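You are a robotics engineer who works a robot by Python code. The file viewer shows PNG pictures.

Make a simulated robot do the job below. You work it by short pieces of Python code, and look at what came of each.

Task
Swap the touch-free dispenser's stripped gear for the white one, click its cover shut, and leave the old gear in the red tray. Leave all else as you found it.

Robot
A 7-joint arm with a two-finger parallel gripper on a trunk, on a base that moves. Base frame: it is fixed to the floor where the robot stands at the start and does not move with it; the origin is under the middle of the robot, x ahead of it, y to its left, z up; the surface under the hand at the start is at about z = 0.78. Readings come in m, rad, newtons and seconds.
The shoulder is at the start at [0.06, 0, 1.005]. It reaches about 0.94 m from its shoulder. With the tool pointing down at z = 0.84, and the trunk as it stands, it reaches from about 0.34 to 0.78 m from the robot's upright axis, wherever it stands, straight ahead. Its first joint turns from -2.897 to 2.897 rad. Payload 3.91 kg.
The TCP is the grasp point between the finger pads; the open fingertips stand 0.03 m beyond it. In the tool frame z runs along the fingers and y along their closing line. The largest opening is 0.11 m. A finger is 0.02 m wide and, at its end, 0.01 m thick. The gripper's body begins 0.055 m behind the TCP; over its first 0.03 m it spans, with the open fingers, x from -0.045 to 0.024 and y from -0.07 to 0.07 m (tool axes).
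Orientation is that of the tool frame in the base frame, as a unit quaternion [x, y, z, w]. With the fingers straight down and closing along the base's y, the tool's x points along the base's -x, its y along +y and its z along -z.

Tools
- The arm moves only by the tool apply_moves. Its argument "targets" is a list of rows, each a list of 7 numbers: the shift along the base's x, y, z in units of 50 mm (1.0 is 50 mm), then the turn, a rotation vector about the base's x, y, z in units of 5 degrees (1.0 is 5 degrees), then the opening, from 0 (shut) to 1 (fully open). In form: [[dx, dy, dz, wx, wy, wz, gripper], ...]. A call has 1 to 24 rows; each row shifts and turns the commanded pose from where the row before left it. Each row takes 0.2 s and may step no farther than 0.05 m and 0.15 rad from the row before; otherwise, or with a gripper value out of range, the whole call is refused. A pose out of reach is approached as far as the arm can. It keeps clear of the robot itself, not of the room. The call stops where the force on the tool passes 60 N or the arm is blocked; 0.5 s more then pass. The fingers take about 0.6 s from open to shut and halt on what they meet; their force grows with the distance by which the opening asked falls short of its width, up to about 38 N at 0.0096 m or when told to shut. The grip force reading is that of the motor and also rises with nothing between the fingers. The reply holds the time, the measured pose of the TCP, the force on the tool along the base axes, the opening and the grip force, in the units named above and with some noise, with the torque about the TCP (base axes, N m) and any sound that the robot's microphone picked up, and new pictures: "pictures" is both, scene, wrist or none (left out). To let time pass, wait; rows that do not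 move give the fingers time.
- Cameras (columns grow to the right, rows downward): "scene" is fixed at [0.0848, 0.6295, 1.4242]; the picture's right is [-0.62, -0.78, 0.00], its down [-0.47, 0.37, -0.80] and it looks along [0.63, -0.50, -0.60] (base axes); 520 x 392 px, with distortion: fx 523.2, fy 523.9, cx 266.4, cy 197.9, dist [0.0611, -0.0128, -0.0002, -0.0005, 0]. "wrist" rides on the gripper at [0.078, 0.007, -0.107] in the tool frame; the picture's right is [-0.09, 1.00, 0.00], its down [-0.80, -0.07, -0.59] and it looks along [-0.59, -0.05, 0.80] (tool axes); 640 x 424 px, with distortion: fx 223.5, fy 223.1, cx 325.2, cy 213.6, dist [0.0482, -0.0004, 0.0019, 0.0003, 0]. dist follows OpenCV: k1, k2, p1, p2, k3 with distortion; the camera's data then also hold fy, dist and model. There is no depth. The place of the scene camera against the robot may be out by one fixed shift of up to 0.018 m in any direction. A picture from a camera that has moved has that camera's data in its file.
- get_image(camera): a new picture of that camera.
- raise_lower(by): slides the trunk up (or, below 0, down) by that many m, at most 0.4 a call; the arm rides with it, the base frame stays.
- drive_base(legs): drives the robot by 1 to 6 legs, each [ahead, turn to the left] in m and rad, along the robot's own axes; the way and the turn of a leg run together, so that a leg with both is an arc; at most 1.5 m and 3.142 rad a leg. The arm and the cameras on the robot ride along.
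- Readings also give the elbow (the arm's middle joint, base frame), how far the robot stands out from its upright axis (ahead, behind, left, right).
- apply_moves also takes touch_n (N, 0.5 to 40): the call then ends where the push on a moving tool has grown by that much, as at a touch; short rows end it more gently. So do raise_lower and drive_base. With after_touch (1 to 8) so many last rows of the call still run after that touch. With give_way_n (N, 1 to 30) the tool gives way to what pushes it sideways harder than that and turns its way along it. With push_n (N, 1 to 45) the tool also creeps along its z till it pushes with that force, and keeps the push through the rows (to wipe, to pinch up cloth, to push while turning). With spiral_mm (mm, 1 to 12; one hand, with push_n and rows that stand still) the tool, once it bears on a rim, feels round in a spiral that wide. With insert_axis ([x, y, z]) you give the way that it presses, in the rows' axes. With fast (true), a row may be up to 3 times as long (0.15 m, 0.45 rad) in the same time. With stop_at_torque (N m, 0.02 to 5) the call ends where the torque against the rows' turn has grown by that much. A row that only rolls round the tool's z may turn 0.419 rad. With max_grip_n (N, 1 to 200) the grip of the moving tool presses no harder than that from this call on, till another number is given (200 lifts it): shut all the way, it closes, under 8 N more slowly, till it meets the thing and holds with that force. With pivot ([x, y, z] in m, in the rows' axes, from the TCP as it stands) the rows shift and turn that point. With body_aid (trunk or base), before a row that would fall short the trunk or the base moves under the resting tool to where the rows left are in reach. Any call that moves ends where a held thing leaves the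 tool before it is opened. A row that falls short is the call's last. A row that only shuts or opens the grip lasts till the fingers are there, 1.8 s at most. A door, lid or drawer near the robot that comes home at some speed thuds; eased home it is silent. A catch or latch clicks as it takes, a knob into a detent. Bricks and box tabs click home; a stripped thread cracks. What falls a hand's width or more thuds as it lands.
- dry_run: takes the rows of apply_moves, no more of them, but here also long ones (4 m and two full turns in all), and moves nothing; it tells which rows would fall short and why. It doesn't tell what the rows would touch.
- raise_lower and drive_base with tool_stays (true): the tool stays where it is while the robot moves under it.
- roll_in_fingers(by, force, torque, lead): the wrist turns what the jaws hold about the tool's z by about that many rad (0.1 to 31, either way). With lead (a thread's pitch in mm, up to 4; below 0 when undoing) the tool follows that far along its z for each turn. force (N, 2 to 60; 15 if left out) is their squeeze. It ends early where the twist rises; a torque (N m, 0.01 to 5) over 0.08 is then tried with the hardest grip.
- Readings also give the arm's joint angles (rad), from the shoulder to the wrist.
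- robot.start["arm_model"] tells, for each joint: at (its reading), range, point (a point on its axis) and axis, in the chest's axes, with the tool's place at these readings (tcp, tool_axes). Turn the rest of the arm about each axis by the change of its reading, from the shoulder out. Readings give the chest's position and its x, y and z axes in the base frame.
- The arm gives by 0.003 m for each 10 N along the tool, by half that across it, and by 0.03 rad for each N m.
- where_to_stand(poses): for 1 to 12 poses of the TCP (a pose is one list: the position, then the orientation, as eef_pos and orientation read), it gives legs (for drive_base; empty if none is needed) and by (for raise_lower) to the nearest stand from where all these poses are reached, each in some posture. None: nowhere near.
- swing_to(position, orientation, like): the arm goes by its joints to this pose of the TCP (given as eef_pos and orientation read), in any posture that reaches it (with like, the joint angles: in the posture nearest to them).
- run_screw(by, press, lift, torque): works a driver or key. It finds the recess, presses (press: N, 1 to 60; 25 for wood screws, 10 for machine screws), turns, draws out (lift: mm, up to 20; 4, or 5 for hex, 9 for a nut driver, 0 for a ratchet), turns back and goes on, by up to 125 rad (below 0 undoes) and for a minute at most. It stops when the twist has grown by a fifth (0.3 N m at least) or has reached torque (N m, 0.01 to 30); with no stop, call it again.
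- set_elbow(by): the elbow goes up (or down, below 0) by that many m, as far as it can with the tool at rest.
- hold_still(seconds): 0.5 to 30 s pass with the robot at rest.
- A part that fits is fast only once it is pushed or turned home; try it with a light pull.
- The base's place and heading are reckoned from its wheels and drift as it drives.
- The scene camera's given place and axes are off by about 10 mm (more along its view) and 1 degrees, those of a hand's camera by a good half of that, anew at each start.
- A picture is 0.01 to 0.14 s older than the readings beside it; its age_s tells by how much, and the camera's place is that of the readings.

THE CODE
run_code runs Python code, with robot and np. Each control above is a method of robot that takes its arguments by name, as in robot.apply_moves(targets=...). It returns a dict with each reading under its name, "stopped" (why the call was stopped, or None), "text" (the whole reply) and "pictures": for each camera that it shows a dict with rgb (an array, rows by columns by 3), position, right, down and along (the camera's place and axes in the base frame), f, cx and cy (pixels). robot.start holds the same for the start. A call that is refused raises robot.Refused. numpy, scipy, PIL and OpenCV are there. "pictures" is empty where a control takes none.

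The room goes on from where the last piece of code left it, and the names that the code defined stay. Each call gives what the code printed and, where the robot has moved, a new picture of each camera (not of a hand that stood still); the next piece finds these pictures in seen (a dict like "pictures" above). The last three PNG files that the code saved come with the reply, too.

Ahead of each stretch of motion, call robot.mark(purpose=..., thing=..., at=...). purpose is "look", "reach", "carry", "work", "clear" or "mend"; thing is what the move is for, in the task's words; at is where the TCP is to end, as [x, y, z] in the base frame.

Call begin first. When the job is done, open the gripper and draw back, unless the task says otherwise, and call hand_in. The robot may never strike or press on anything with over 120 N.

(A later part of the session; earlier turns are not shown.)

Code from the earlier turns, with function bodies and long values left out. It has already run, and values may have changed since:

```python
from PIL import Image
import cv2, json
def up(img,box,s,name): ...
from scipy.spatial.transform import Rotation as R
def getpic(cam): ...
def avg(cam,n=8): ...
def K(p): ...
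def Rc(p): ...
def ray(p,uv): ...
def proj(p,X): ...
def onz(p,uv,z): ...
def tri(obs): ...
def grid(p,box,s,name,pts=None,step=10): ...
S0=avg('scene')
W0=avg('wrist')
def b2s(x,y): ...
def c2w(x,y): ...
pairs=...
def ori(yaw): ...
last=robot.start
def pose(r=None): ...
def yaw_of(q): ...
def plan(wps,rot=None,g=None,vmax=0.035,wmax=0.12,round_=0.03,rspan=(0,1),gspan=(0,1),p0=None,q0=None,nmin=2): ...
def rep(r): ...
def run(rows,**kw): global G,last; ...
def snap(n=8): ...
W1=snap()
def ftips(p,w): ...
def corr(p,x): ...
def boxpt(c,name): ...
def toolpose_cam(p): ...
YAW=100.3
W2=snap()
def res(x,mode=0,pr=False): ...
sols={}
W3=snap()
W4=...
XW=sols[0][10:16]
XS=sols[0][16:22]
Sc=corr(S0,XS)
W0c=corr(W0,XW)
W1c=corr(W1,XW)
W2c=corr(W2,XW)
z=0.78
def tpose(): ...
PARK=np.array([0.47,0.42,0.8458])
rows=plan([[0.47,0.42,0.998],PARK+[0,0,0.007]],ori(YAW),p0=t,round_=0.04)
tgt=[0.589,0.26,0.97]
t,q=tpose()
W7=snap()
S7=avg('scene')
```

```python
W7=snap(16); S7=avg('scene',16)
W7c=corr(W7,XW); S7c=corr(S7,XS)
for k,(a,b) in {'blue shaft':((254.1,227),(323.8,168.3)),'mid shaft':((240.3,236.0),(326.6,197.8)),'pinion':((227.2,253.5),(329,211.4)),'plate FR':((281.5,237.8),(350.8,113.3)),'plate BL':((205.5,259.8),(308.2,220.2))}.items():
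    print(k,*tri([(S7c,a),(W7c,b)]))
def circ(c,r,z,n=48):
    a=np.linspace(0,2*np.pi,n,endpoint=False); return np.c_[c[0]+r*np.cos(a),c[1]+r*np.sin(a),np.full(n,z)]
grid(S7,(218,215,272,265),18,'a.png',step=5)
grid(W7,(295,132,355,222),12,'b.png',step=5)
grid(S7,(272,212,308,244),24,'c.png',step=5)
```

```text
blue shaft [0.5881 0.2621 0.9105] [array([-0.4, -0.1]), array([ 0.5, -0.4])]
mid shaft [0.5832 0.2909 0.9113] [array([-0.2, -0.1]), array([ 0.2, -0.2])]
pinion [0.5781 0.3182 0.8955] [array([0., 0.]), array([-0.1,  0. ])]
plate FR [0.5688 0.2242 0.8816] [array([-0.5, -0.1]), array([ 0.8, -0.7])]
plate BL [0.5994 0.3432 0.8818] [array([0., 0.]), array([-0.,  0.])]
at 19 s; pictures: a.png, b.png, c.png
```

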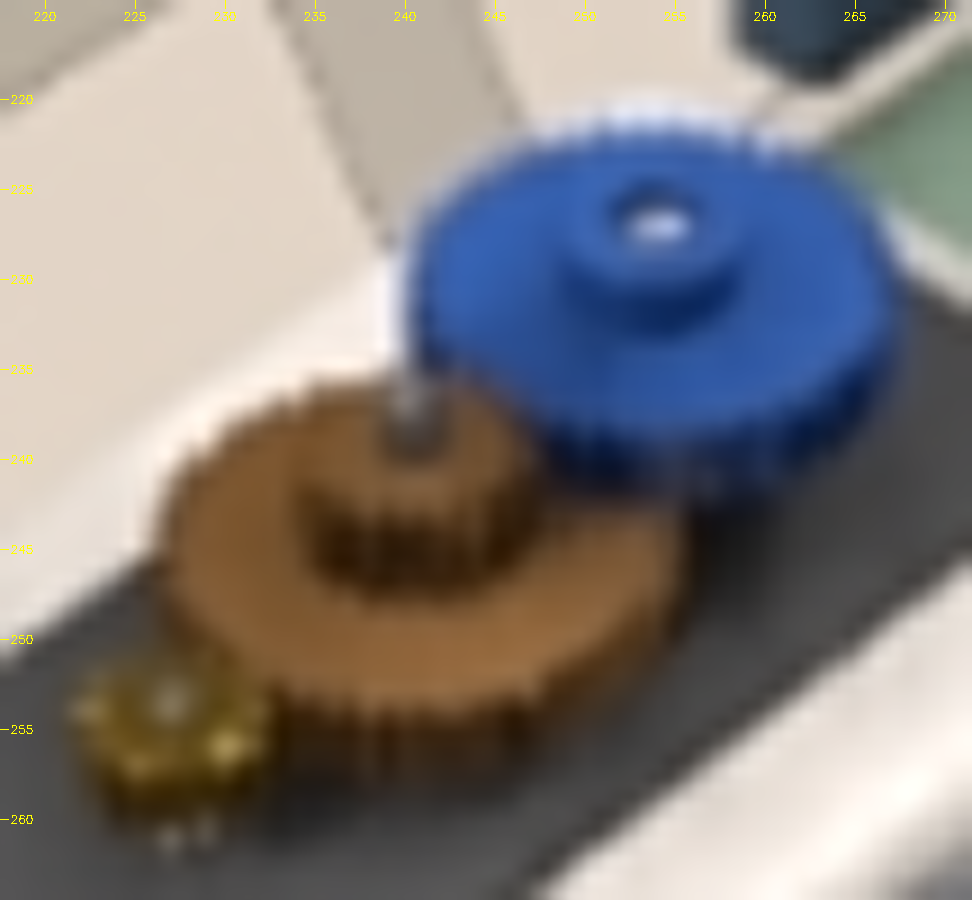

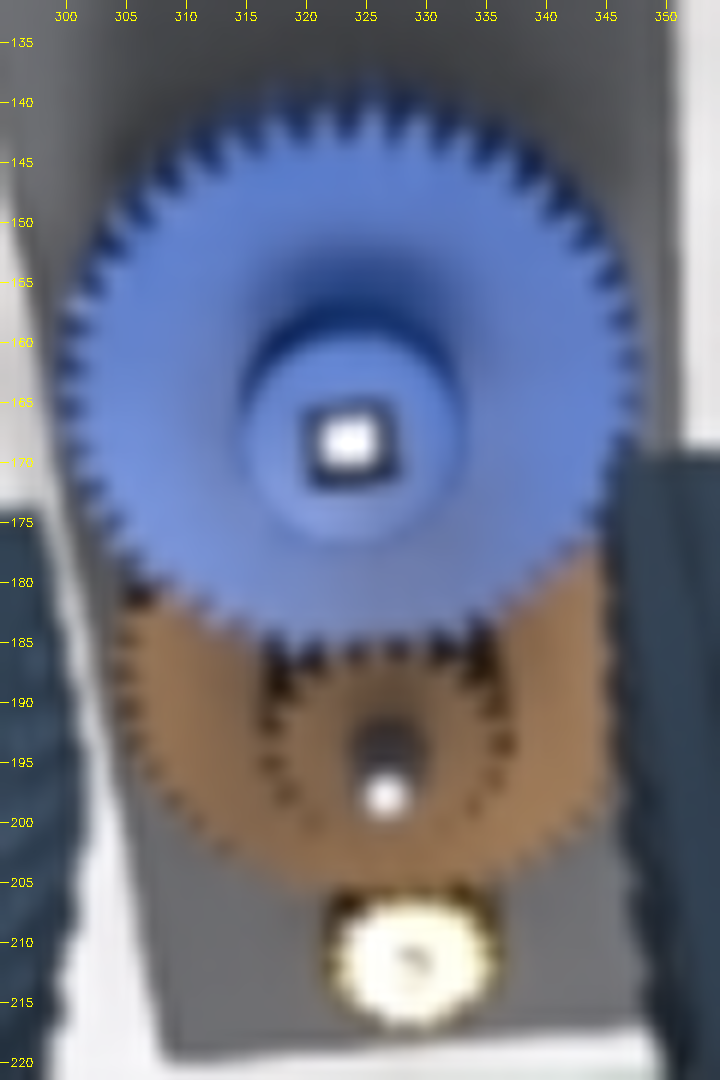

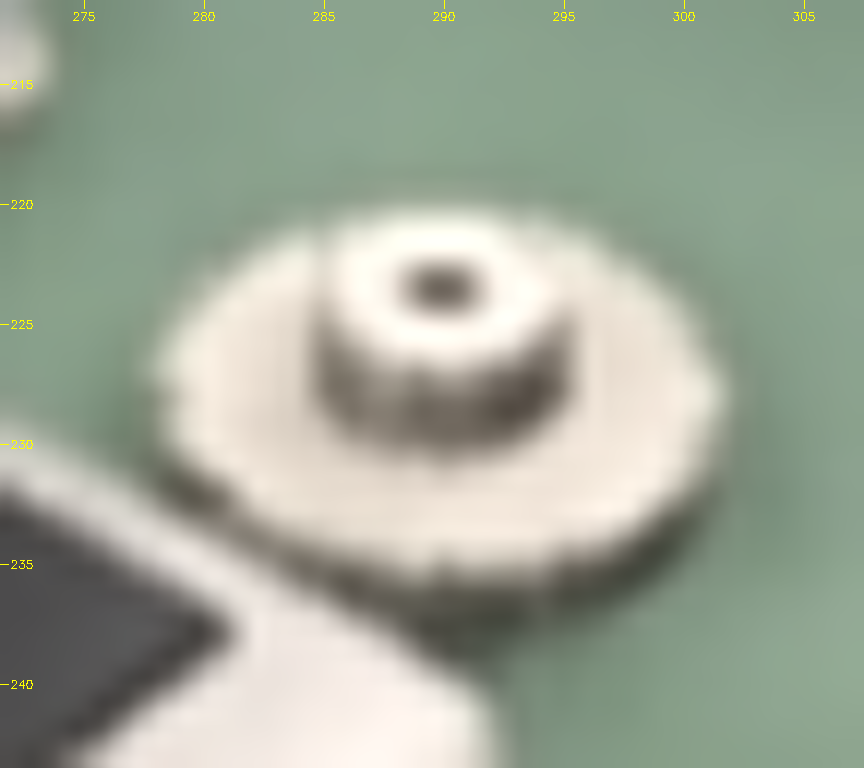

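```python
B=np.array([0.5881,0.2621]); M=np.array([0.5832,0.2909]); PN=np.array([0.5781,0.3182])
def zat(p,c,v):
    zs=np.linspace(0.77,0.93,161); vs=proj(p,np.c_[np.full(161,c[0]),np.full(161,c[1]),zs])[:,1]
    return np.interp(v,vs[::-1],zs[::-1])
d=(S7c['position'][:2]-B); d/=np.linalg.norm(d)
print('blue hub top',zat(S7c,B+d*.008,230.4),zat(S7c,B,226.7),'hub foot',zat(S7c,B+d*.008,233.3),'face front',zat(S7c,B+d*.0205,238.5),'face back',zat(S7c,B-d*.0205,222),'bottom',zat(S7c,B+d*.0205,242.6))
d=(S7c['position'][:2]-M); d/=np.linalg.norm(d)
print('brown pin top',zat(S7c,M+d*.0095,243.2),'foot',zat(S7c,M+d*.0095,247.9),'face front',zat(S7c,M+d*.0215,253.8),'face back',zat(S7c,M-d*.0215,235.7),'bottom',zat(S7c,M+d*.0215,257.8))
Wg=np.array([0.6637,0.1237]); d=(S7c['position'][:2]-Wg); d/=np.linalg.norm(d)
print('white top',zat(S7c,Wg,223.5),zat(S7c,Wg+d*.0095,226.9),'foot',zat(S7c,Wg+d*.0095,230.8),'face front',zat(S7c,Wg+d*.0215,235.6),'back',zat(S7c,Wg-d*.0215,220.3),'bottom',zat(S7c,Wg+d*.0215,238.6))
pts=np.r_[circ(B,.021,.904),circ(B,.008,.911,24),circ(M,.022,.895),circ(M,.010,.904,24),circ(PN,.008,.8955,24)]
grid(S7,(218,215,272,265),18,'a.png',step=5,pts=proj(S7c,pts))
grid(W7,(295,132,355,222),12,'b.png',step=5,pts=proj(W7c,pts))
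```

```text
blue hub top 0.9103218592489767 0.910807417659551 hub foot 0.9046155431097851 face front 0.9052529596577206 face back 0.9030540290977928 bottom 0.8971466251417253
brown pin top 0.9054494907922584 foot 0.8961883770990394 face front 0.8955406353128001 face back 0.8930333408432712 bottom 0.8875798120767106
white top 0.7967905566715509 0.796533283462726 foot 0.7871011273553187 face front 0.7857665245466111 back 0.786861728439063 bottom 0.7784510845623336
at 19 s; pictures: a.png, b.png
```

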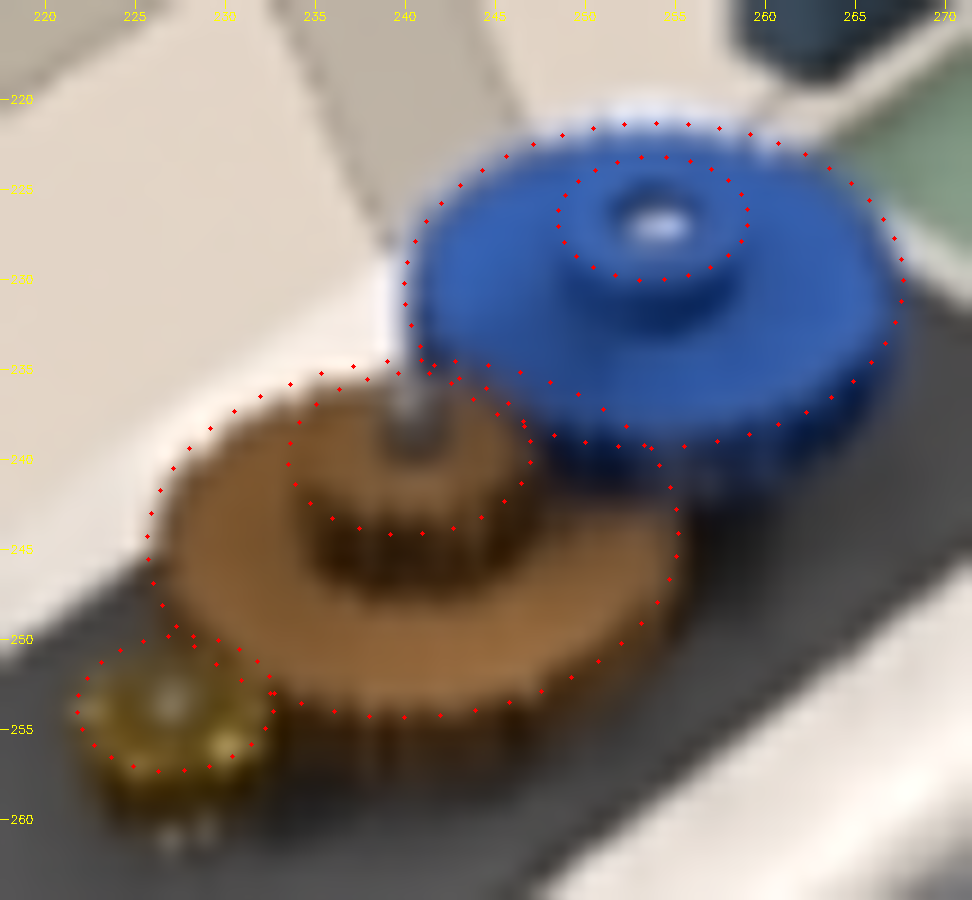

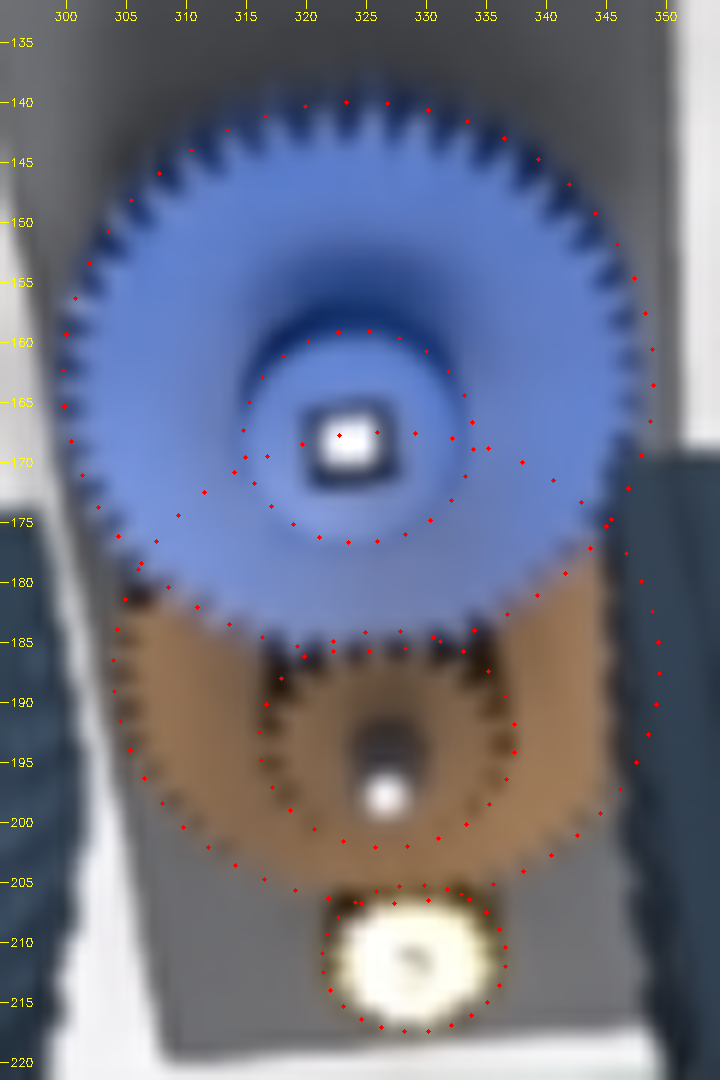

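```python
BG=np.array([0.5884,0.2621,0.9352])
robot.mark(purpose='reach',thing="blue gear",at=list(BG))
t,q=tpose()
run(plan([BG+[0,0,0.015],BG],None,g=0.21,p0=t,vmax=0.012))
W8=snap(12); S8=avg('scene',12); print(tpose()[0])
W8c=corr(W8,XW)
pts=np.r_[circ(B,.021,.9045),circ(B,.008,.9107,24),circ(M,.022,.895),circ(M,.010,.905,24)]
grid(W8,(280,135,370,245),9,'b.png',step=5,pts=proj(W8c,pts))
grid(S8,(218,195,282,265),14,'a.png',step=5)
print(proj(W8c,tpose()[0]+tpose()[1].apply([0,0,0.0245])))
```

```text
t 20.4 pos [0.5873 0.2625 0.9346] ypr [100.3   -0.01  -0.16] F [-0.5, 0.0, -0.8] T [-0.03, -0.03, -0.01] w 0.0236 gf 0.0 stopped None
   | joints allow a turn about the tool's z of: [4.887, -2.269]
[0.5876 0.2629 0.9352]
[[322.7757 188.2007]]
at 20 s; pictures: scene, wrist, b.png, a.png
```

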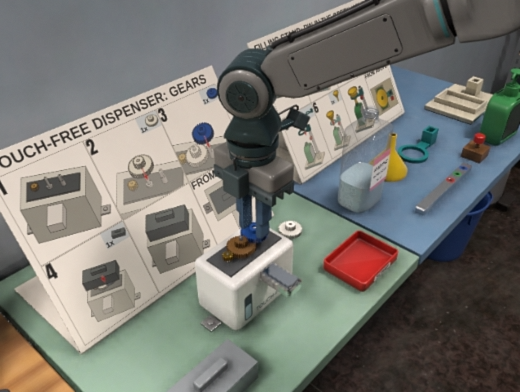

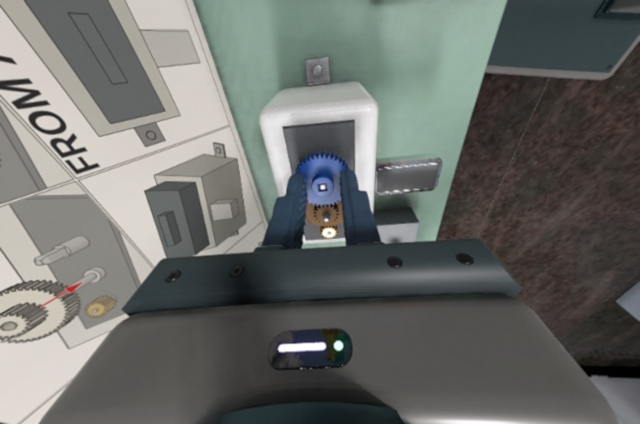

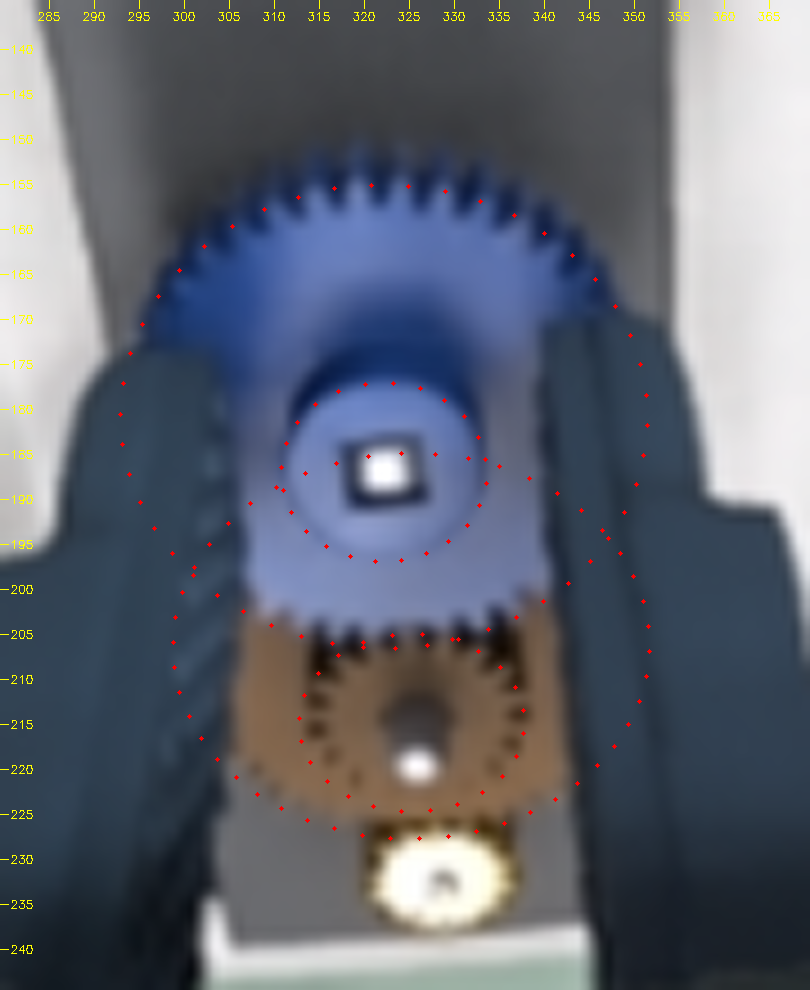

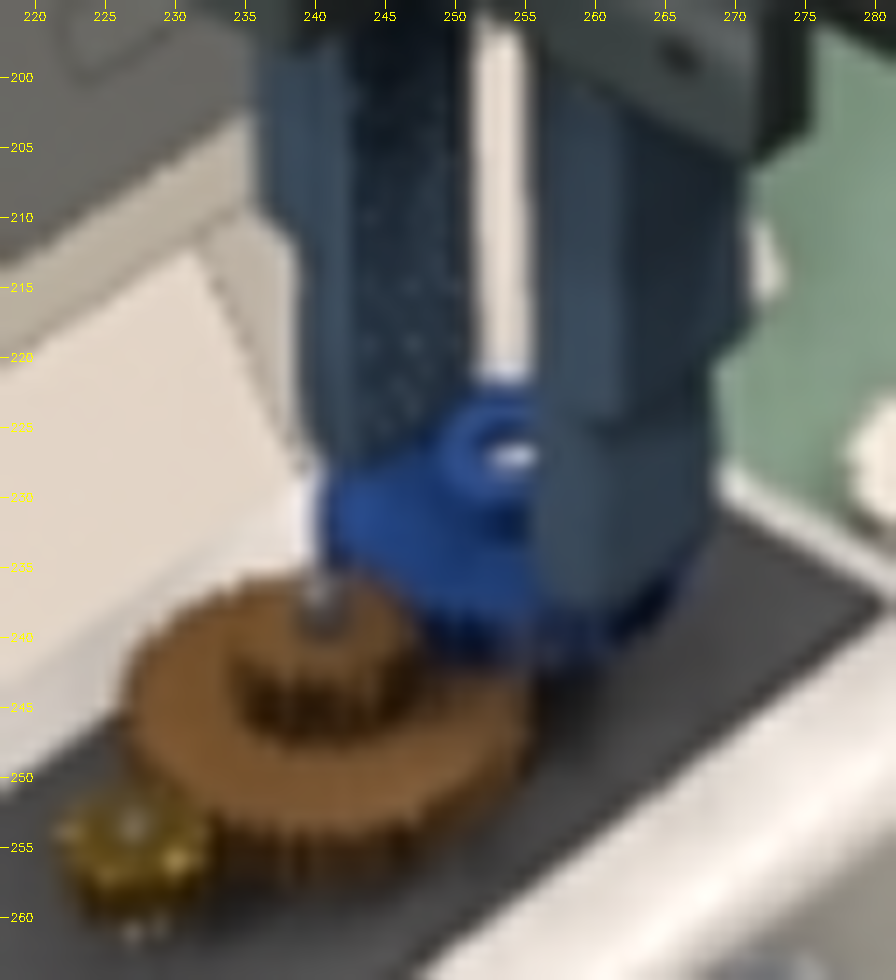

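```python
robot.mark(purpose='work',thing="blue gear",at=list(BG+[0,0,0.028]))
run([[0,0,0,0,0,0,0]])
W9=snap(12); print(tpose()[0]); BLUEGRIP=tpose()
grid(W9,(280,135,370,245),9,'a.png',step=5)
if 0.010<last['grip_width']<0.019:
    run([[0,0,d/50,0,0,0,0] for d in (1.5,2.5,3.5,4.5,6,6,4)])
    W10=snap(12); S10=avg('scene',12); print(tpose()[0])
    grid(W10,(280,135,370,245),9,'b.png',step=5)
    grid(S10,(218,190,282,265),13,'c.png',step=5)
```

```text
t 21.1 pos [0.5889 0.2613 0.9346] ypr [100.3    0.06  -0.25] F [-0.8, 0.1, -0.3] T [0.02, -0.01, 0.0] w 0.0139 gf 38.1 stopped None
   | mean force: [0.07, -0.4, -0.08]
   | joints allow a turn about the tool's z of: [4.887, -2.269]
[0.589  0.2617 0.9355]
t 23.0 pos [0.5874 0.2617 0.9614] ypr [100.3    0.06  -0.25] F [0.3, 0.6, -0.5] T [-0.01, 0.0, -0.01] w 0.0138 gf 37.7 stopped None
   | joints allow a turn about the tool's z of: [4.887, -2.269]
[0.5877 0.2633 0.9624]
at 23 s; pictures: scene, wrist, a.png, b.png, c.png
```

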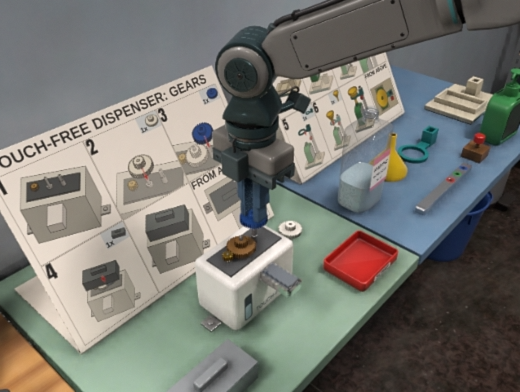

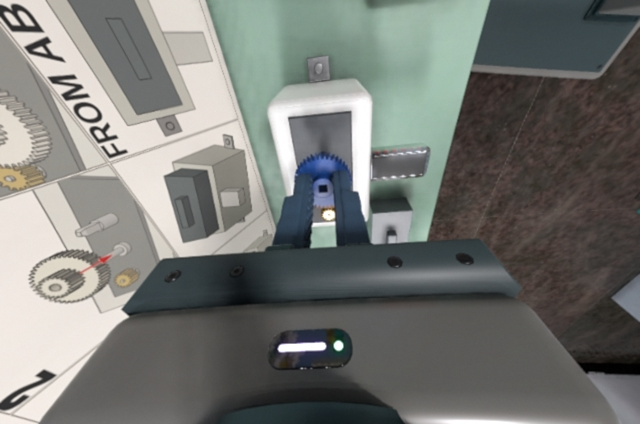

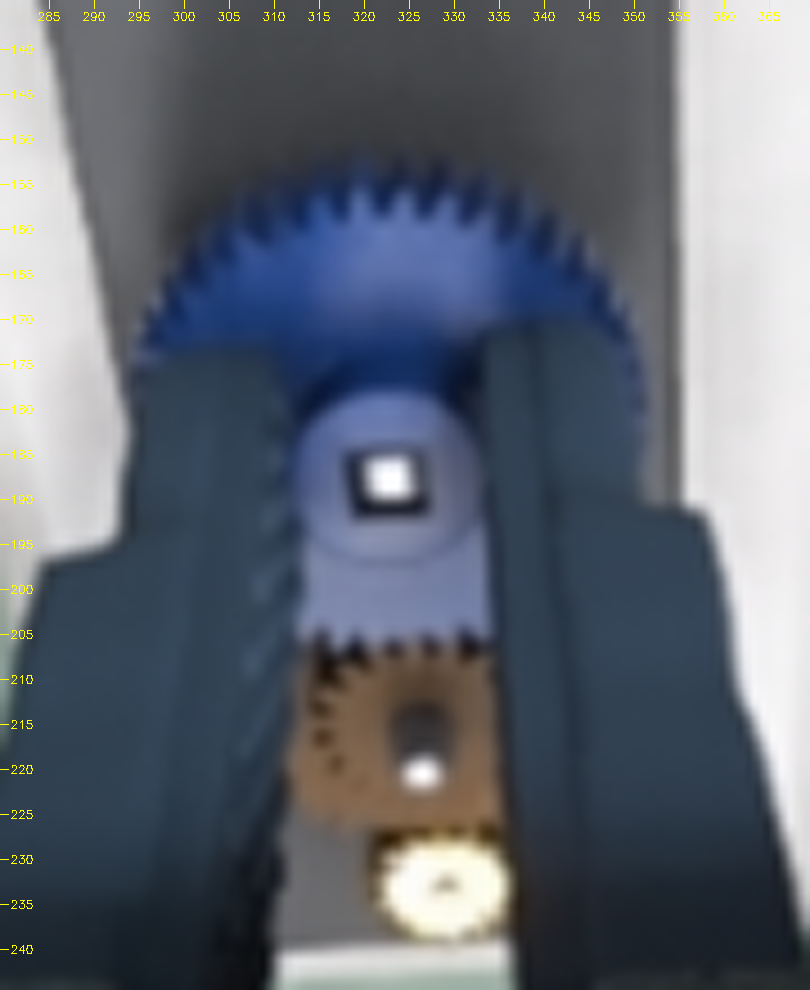

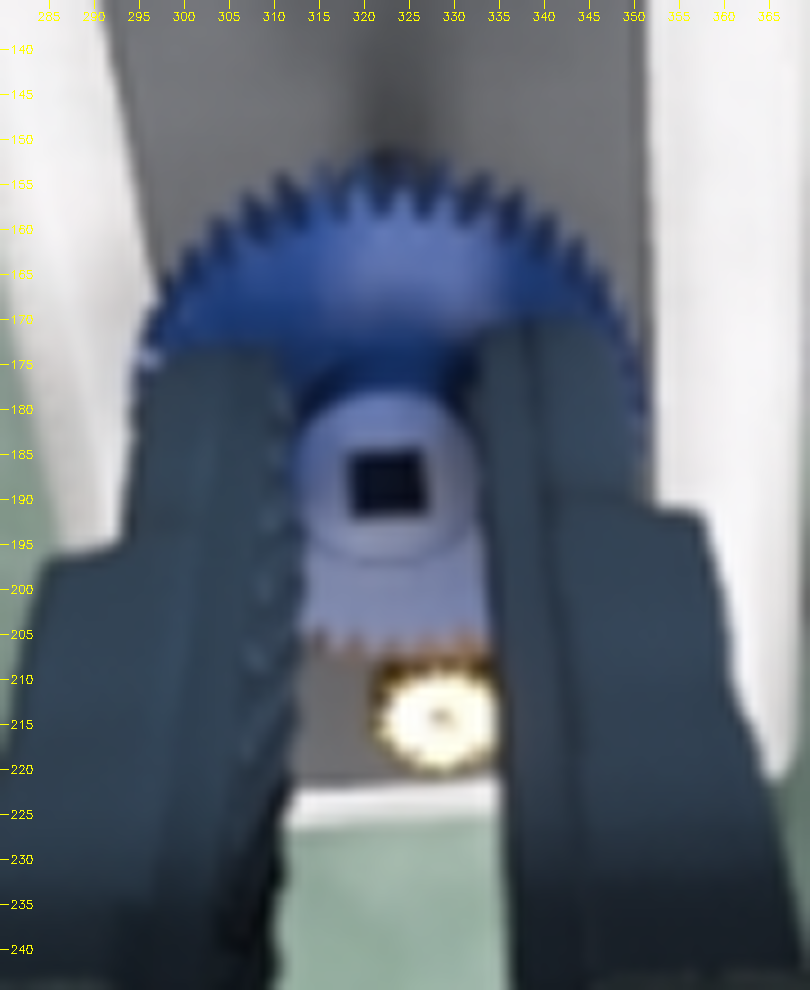

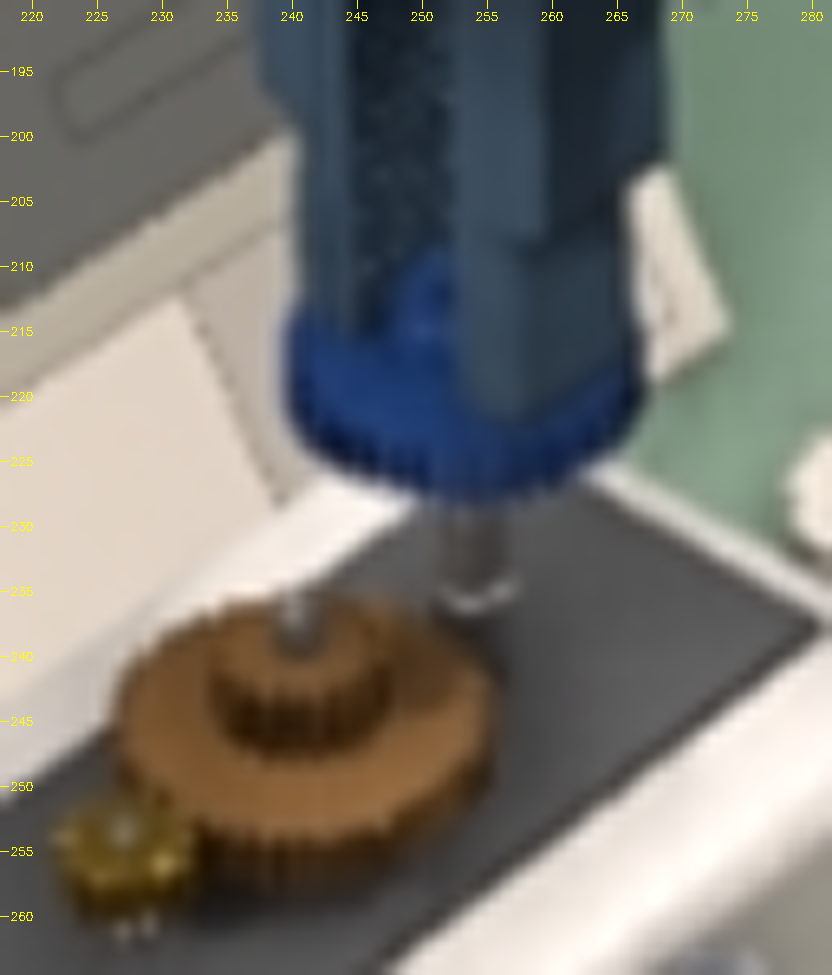

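```python
def est():
    t,q=tpose(); return (t+pose()[0])/2
BP=np.array([0.603,0.135,0.818])
robot.mark(purpose='carry',thing="blue gear",at=list(BP))
run(plan([[0.603,0.135,0.965],BP+[0,0,0.006]],None,p0=est(),round_=0.045))
if not last['stopped']:
    run([[0,0,-1.5/50,0,0,0,0]]*7,touch_n=2.5)
    print(tpose()[0])
    W11=snap(12); S11=avg('scene',12)
    grid(W11,(190,110,400,250),5,'a.png',step=10)
```

```text
t 25.3 pos [0.6048 0.1343 0.8244] ypr [100.3    0.06  -0.25] F [-0.6, -0.7, -0.8] T [0.0, 0.0, 0.0] w 0.0138 gf 38.1 stopped None
   | joints allow a turn about the tool's z of: [5.236, -2.269]
t 27.2 pos [0.6038 0.1342 0.8176] ypr [100.3   -0.01  -0.16] F [-0.2, -0.3, 1.2] T [-0.02, -0.01, -0.01] w 0.0138 gf 37.8 stopped stopped in row 7: the force on the tool changed by as much as was asked; the commanded pose now lies on the row's line, as far along as the tool got
   | joints allow a turn about the tool's z of: [5.236, -2.269]
   | stopped in row 7: the force on the tool changed by as much as was asked; the commanded pose now lies on the row's line, as far along as the tool got
[0.603  0.1344 0.8174]
at 27 s; pictures: scene, wrist, a.png
```

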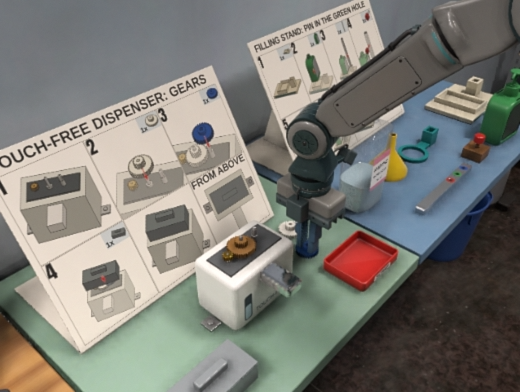

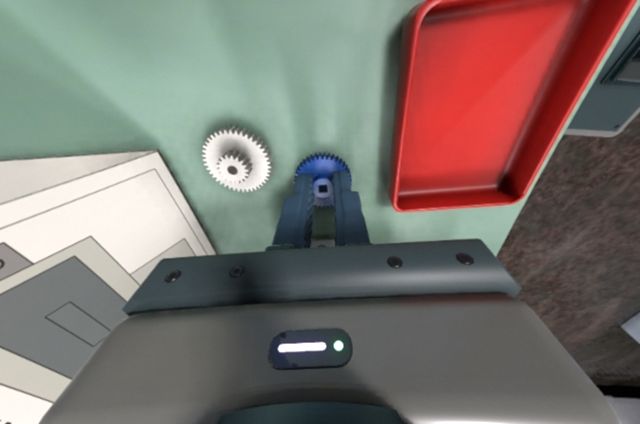

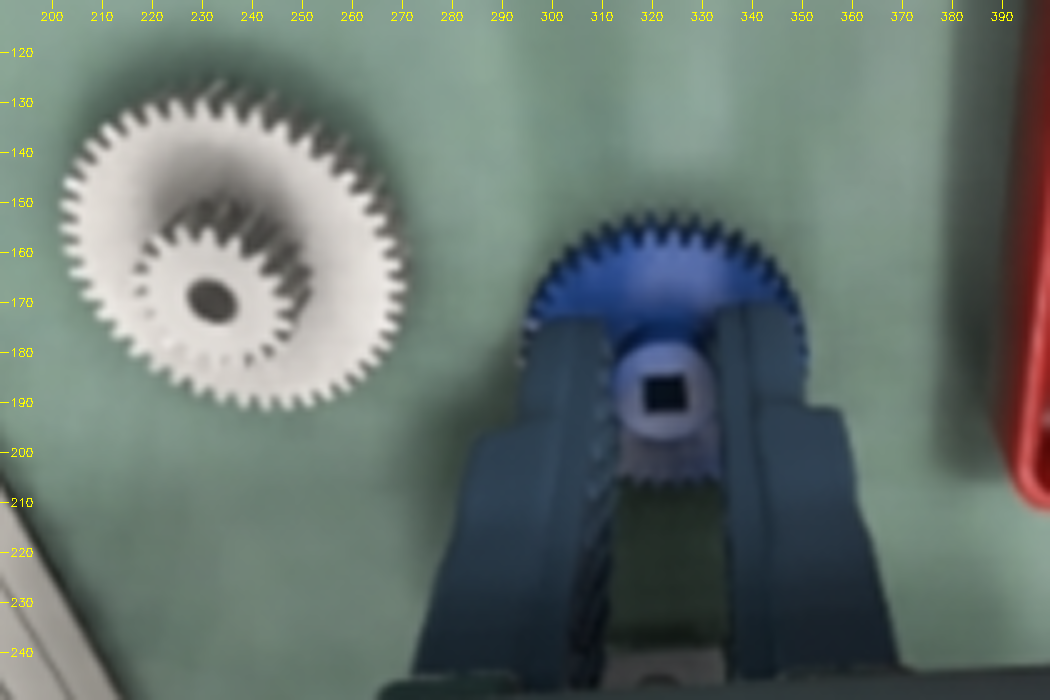

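```python
BLUEPARK=est()
robot.mark(purpose='clear',thing="blue gear",at=[0.603,0.135,0.86])
run([[0,0,0,0,0,0,0.25]])
W12=snap(12)
OG=np.array([0.5834,0.2909,0.926])
robot.mark(purpose='reach',thing="stripped gear",at=list(OG))
t=est()
run(plan([[t[0],t[1],0.96],[OG[0],OG[1],0.953]],None,p0=t,round_=0.05))
W13=snap(16); S13=avg('scene',16); print(tpose()[0])
W13c=corr(W13,XW)
pts=np.r_[circ(M,.022,.895),circ(M,.010,.905,24),[[*M,0.9113]],[[*B,0.9105]]]
grid(W13,(280,105,370,225),9,'b.png',step=5,pts=proj(W13c,pts))
grid(S13,(218,205,282,265),14,'a.png',step=5)
```

```text
t 27.7 pos [0.6039 0.1343 0.8175] ypr [100.3   -0.01  -0.16] F [0.9, 0.1, 0.4] T [0.05, 0.0, 0.02] w 0.027 gf 0.1 stopped None
   | mean force: [-0.2, 0.15, -0.06]
   | joints allow a turn about the tool's z of: [5.236, -2.269]
t 30.4 pos [0.5835 0.289  0.9545] ypr [100.3    0.06  -0.25] F [-0.8, -0.4, -0.4] T [0.03, 0.01, 0.0] w 0.027 gf 0.1 stopped None
   | joints allow a turn about the tool's z of: [4.712, -2.269]
[0.5828 0.291  0.9555]
at 30 s; pictures: scene, wrist, b.png, a.png
```

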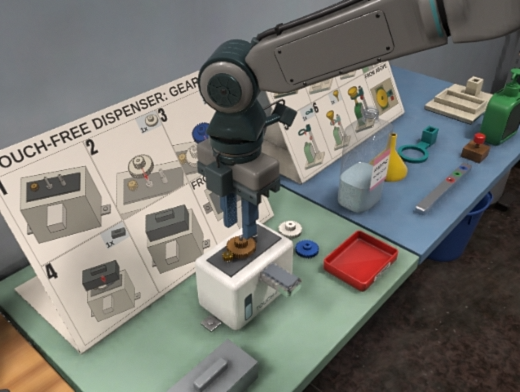

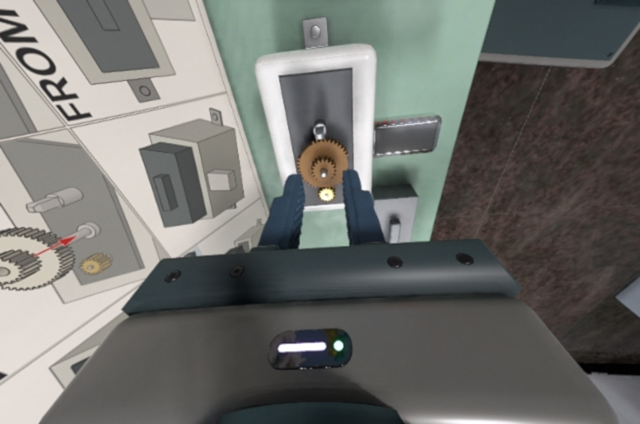

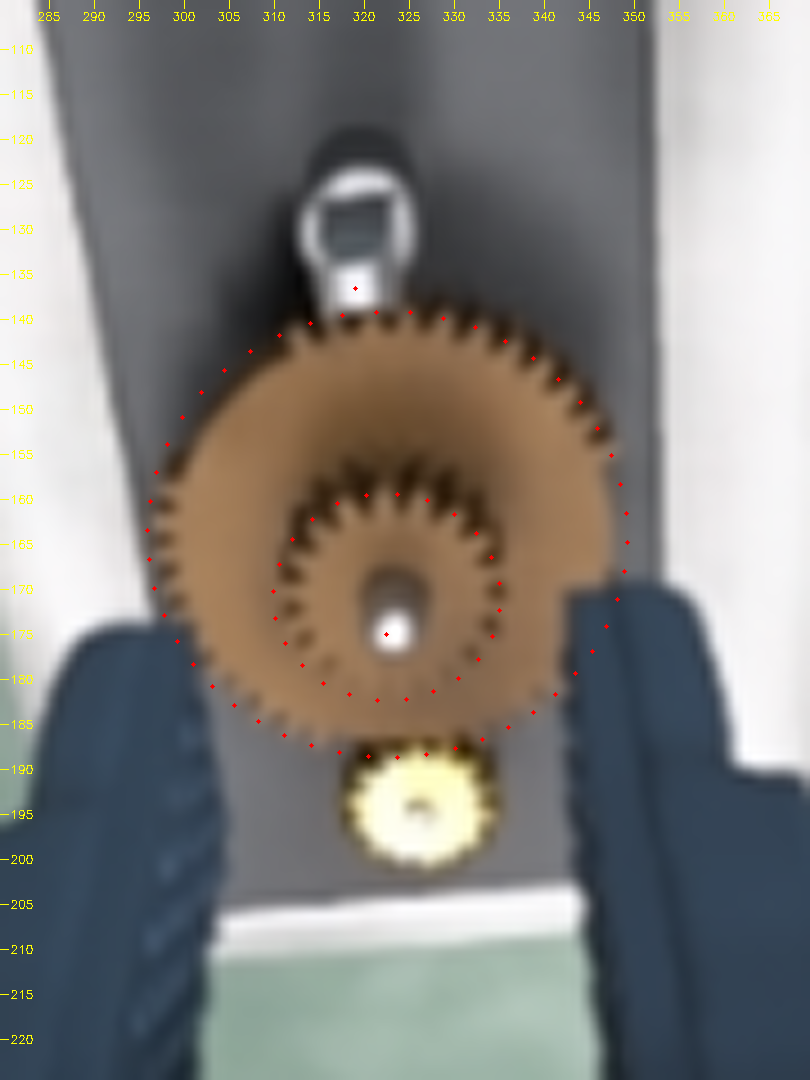

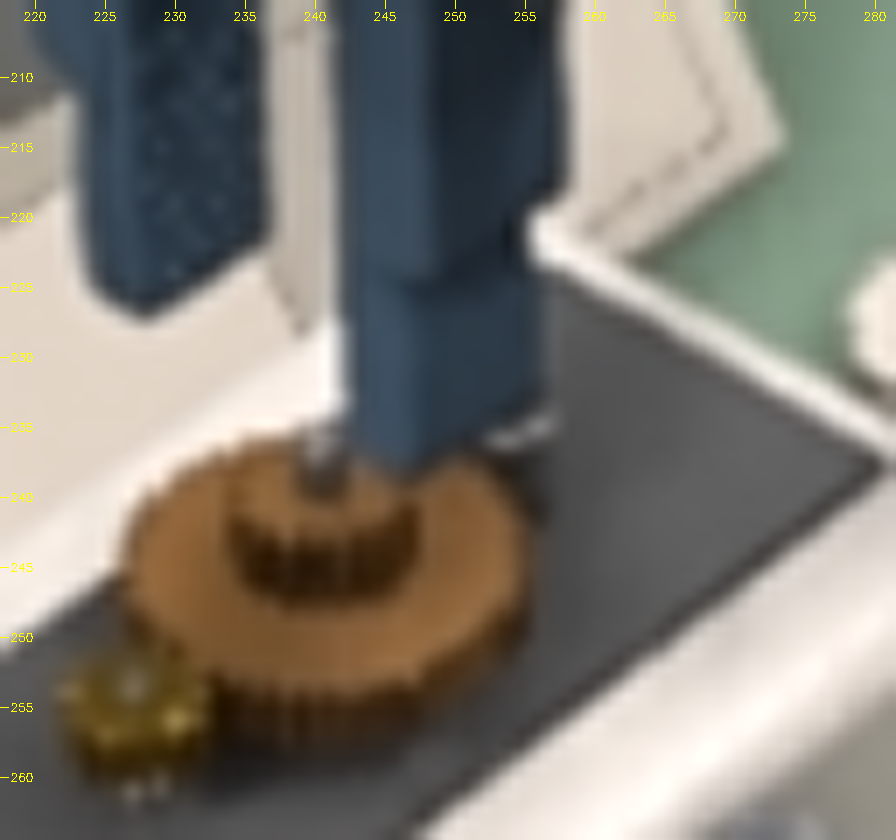

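```python
from scipy.ndimage import map_coordinates
def rect(p,c,z,half=0.026,n=520,yaw=10.3):
    a=np.radians(yaw); e1=np.array([np.cos(a),np.sin(a)]); e2=np.array([-np.sin(a),np.cos(a)])
    u=np.linspace(-half,half,n); U,V=np.meshgrid(u,u)
    XY=np.array(c)[:2]+(-U[...,None])*e1+V[...,None]*e2
    uv=proj(p,np.c_[XY.reshape(-1,2),np.full(n*n,z)]).reshape(n,n,2).astype(np.float32)
    return cv2.remap(p['rgb'],uv[...,0],uv[...,1],cv2.INTER_CUBIC)
def ring(p,c,r,z,n=1440,ch=None):
    uv=proj(p,circ(c,r,z,n)); g=p['rgb'].astype(float); g=g.mean(2) if ch is None else g@np.array(ch,float)
    return map_coordinates(g,[uv[:,1],uv[:,0]],order=3)
from scipy.ndimage import gaussian_filter1d
def teeth(p,c,r,z,Ns,arcs=None,ch=None):
    v=ring(p,c,r,z,ch=ch); a=np.arange(1440)/4.
    v=v-gaussian_filter1d(v,1440/np.mean(Ns)*0.7,mode='wrap')
    m=np.ones(1440,bool) if arcs is None else np.any([((a-lo)%360)<=((hi-lo)%360) for lo,hi in arcs],0)
    out=[]
    for N in Ns:
        F=np.sum(v[m]*np.exp(1j*N*np.radians(a[m])))/m.sum()
        out.append((N,round(abs(F),1),round(float((np.degrees(np.angle(F))/N)%(360/N)),2)))
    return out
W11c=corr(W11,XW); W12c=corr(W12,XW)
hw=onz(W11c,(232.1,169.7),0.7975); print('white',hw, tri([(W11c,(232.1,169.7)),(Sc,(289.9,223.5)),(W0c,(399.8,204.6))]))
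hm=onz(W13c,(323.2,174.8),0.9113); print('M',hm)
ims=[rect(W11c,hw,0.7975),rect(W11c,hw,0.7875),rect(W13c,hm,0.905),rect(W13c,hm,0.895)]
for im in ims:
    cv2.drawMarker(im,(260,260),(255,0,0)); cv2.circle(im,(260,260),100,(255,0,0),1); cv2.circle(im,(260,260),220,(255,0,0),1)
Image.fromarray(np.vstack([np.hstack(ims[:2]),np.hstack(ims[2:])])).save('a.png')
print('white big',teeth(W11c,hw,0.021,0.7875,range(38,45)))
print('white pin',teeth(W11c,hw,0.009,0.7975,range(15,21)))
print('brown big',teeth(W13c,hm,0.021,0.895,range(38,45)))
print('brown pin',teeth(W13c,hm,0.009,0.905,range(15,21)))
hb=onz(W7c,(323.8,168.3),0.9107)
print('blue',teeth(W7c,hb,0.02,0.9045,range(36,45),ch=(0,0,1)))
hp=onz(W13c,(326.1,194.2),0.8955)
print('brass',teeth(W13c,hp,0.007,0.8955,range(11,18)))
```

```text
white [0.6616 0.1232 0.7975] (array([0.6628, 0.1237, 0.7975]), [array([-1.9,  0.5]), array([ 0.2, -0.1]), array([ 0. , -0.5])])
M [0.5826 0.2907 0.9113]
white big [(38, np.float64(0.2), 7.61), (39, np.float64(0.6), 1.45), (40, np.float64(0.3), 6.43), (41, np.float64(9.2), 0.88), (42, np.float64(20.7), 6.97), (43, np.float64(2.9), 0.43), (44, np.float64(1.8), 1.56)]
white pin [(15, np.float64(1.9), 18.44), (16, np.float64(1.6), 10.58), (17, np.float64(11.8), 11.66), (18, np.float64(15.8), 4.01), (19, np.float64(2.1), 15.56), (20, np.float64(1.4), 11.24)]
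brown big [(38, np.float64(1.1), 6.31), (39, np.float64(2.5), 6.12), (40, np.float64(1.6), 2.79), (41, np.float64(2.8), 8.11), (42, np.float64(5.9), 6.44), (43, np.float64(0.9), 3.36), (44, np.float64(2.1), 1.1)]
brown pin [(15, np.float64(0.1), 22.31), (16, np.float64(1.3), 22.08), (17, np.float64(5.1), 5.3), (18, np.float64(8.7), 0.54), (19, np.float64(2.0), 15.37), (20, np.float64(0.3), 7.38)]
blue [(36, np.float64(0.2), 8.58), (37, np.float64(0.6), 3.22), (38, np.float64(1.0), 6.08), (39, np.float64(3.8), 3.46), (40, np.float64(8.7), 1.68), (41, np.float64(0.2), 2.0), (42, np.float64(1.1), 5.16), (43, np.float64(0.7), 0.44), (44, np.float64(0.1), 3.13)]
brass [(11, np.float64(0.8), 6.89), (12, np.float64(2.5), 27.52), (13, np.float64(3.8), 2.67), (14, np.float64(7.1), 22.96), (15, np.float64(2.3), 10.81), (16, np.float64(1.0), 10.69), (17, np.float64(0.7), 19.48)]
at 30 s; pictures: a.png
```

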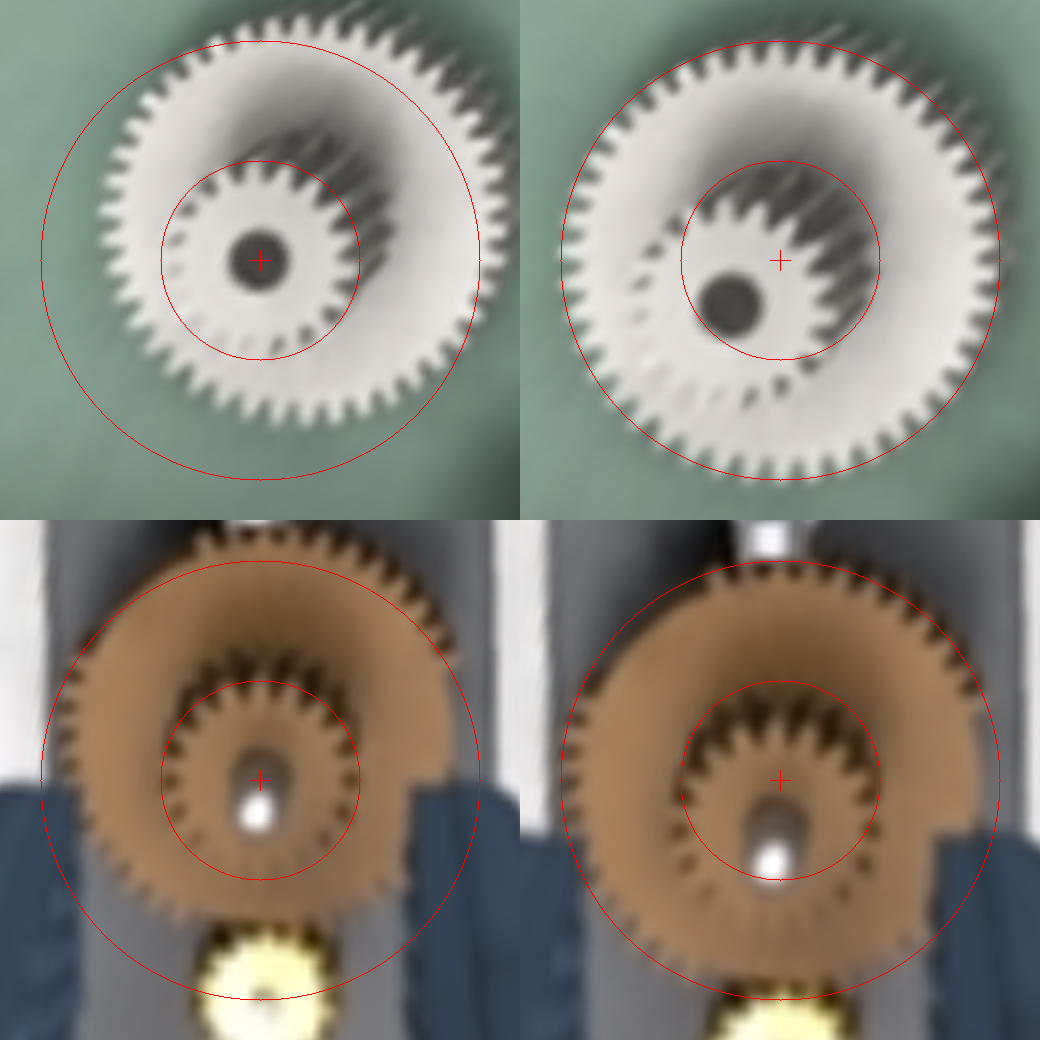

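```python
W8c=corr(W8,XW)
hb8=onz(W8c,(322.3,186.8),0.9107); hm8=onz(W8c,(325.9,219.6),0.9113); hp8=onz(W8c,(328.8,232.7),0.8955)
print(hb8,hm8,hp8)
W10c=corr(W10,XW)
ims=[rect(W8c,hb8*.35+hm8*.65,0.905,half=.02),rect(W8c,hp8*.75+hm8*.25,0.8952,half=.02),rect(W13c,hp*.75+hm*.25,0.8952,half=.02),rect(W7c,hb*.35+M.tolist()[0]*0+np.r_[M,0.91]*.65,0.905,half=.02)]
ims=[np.clip(255*(im/255.)**0.6,0,255).astype(np.uint8) if i in (0,3) else im for i,im in enumerate(ims)]
Image.fromarray(np.vstack([np.hstack(ims[:2]),np.hstack(ims[2:])])).save('a.png')
```

```text
[0.588  0.2617 0.9107] [0.5827 0.2904 0.9113] [0.5773 0.3181 0.8955]
at 30 s; pictures: a.png
```

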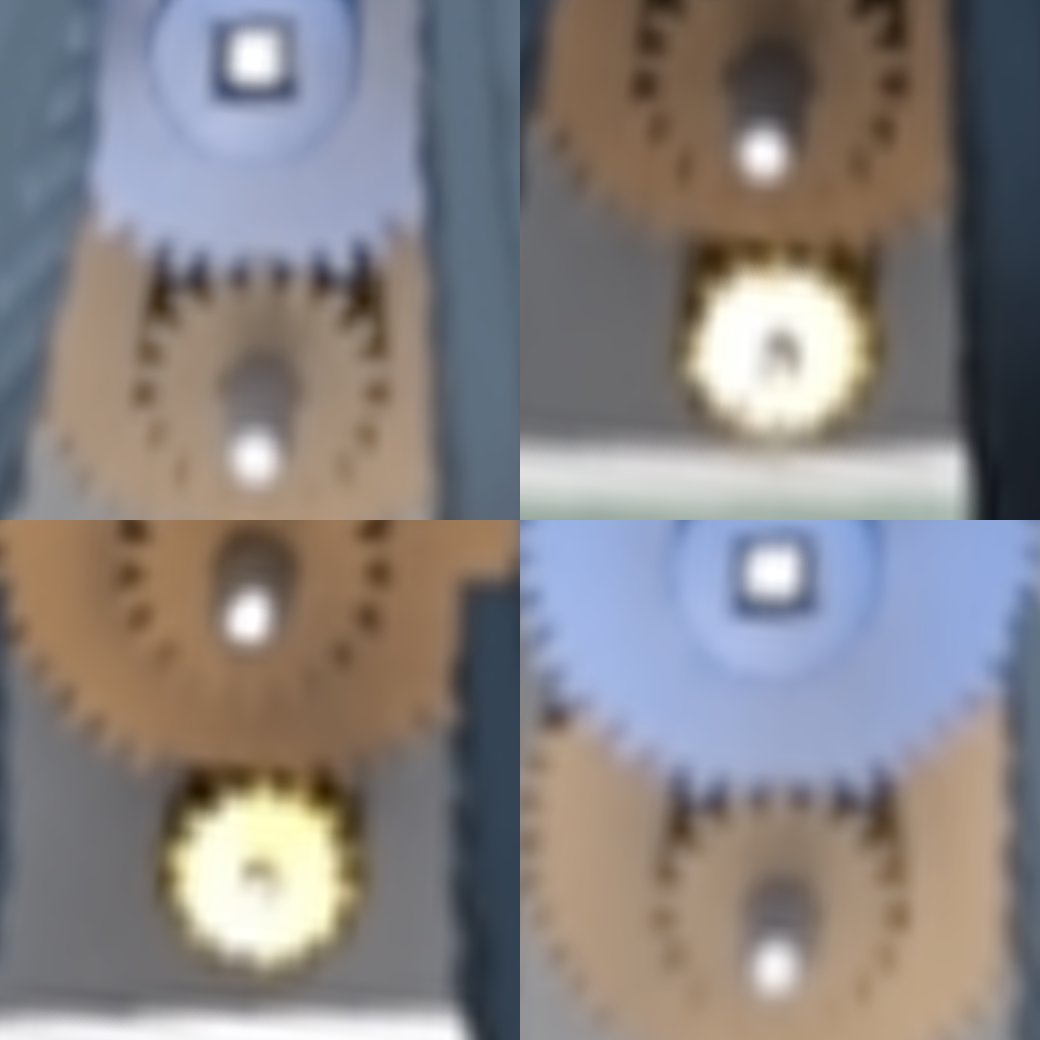

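```python
t=tpose()[0]
run(plan([[hm[0],hm[1],0.9263]],None,p0=t,vmax=0.01))
W14=snap(12); print(tpose()[0])
robot.mark(purpose='work',thing="stripped gear",at=[0.583,0.291,0.963])
if not last['stopped'] and last['contact_force'][2]<4:
    run([[0,0,0,0,0,0,0]])
    W15=snap(16); print(tpose()[0])
    grid(W15,(280,110,370,225),9,'a.png',step=5)
    if 0.013<last['grip_width']<0.022:
        run([[0,0,d/50,0,0,0,0] for d in (1.5,3,4.5,6,7,7,5,3)])
        W16=snap(16); S16=avg('scene',12); print(tpose()[0])
        grid(W16,(280,110,370,225),9,'b.png',step=5)
        grid(S16,(212,195,282,270),13,'c.png',step=5)
```

```text
t 31.8 pos [0.5843 0.291  0.9242] ypr [100.3   -0.01  -0.16] F [-0.2, 1.0, 1.0] T [-0.01, 0.0, -0.02] w 0.027 gf 0.0 stopped None
   | joints allow a turn about the tool's z of: [4.887, -2.269]
[0.5831 0.2904 0.9248]
t 32.3 pos [0.5842 0.2911 0.9244] ypr [100.3    0.06  -0.25] F [-0.2, -1.0, 1.5] T [-0.01, 0.0, 0.04] w 0.0156 gf 38.2 stopped None
   | mean force: [-0.51, 0.02, 1.03]
   | joints allow a turn about the tool's z of: [4.887, -2.269]
[0.583  0.2905 0.925 ]
t 34.2 pos [0.5835 0.2907 0.9616] ypr [100.3   -0.01  -0.16] F [0.4, 0.6, 0.2] T [-0.02, 0.03, -0.04] w 0.0156 gf 37.8 stopped None
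   | joints allow a turn about the tool's z of: [4.712, -2.269]
[0.5833 0.2905 0.9613]
at 34 s; pictures: scene, wrist, a.png, b.png, c.png
```

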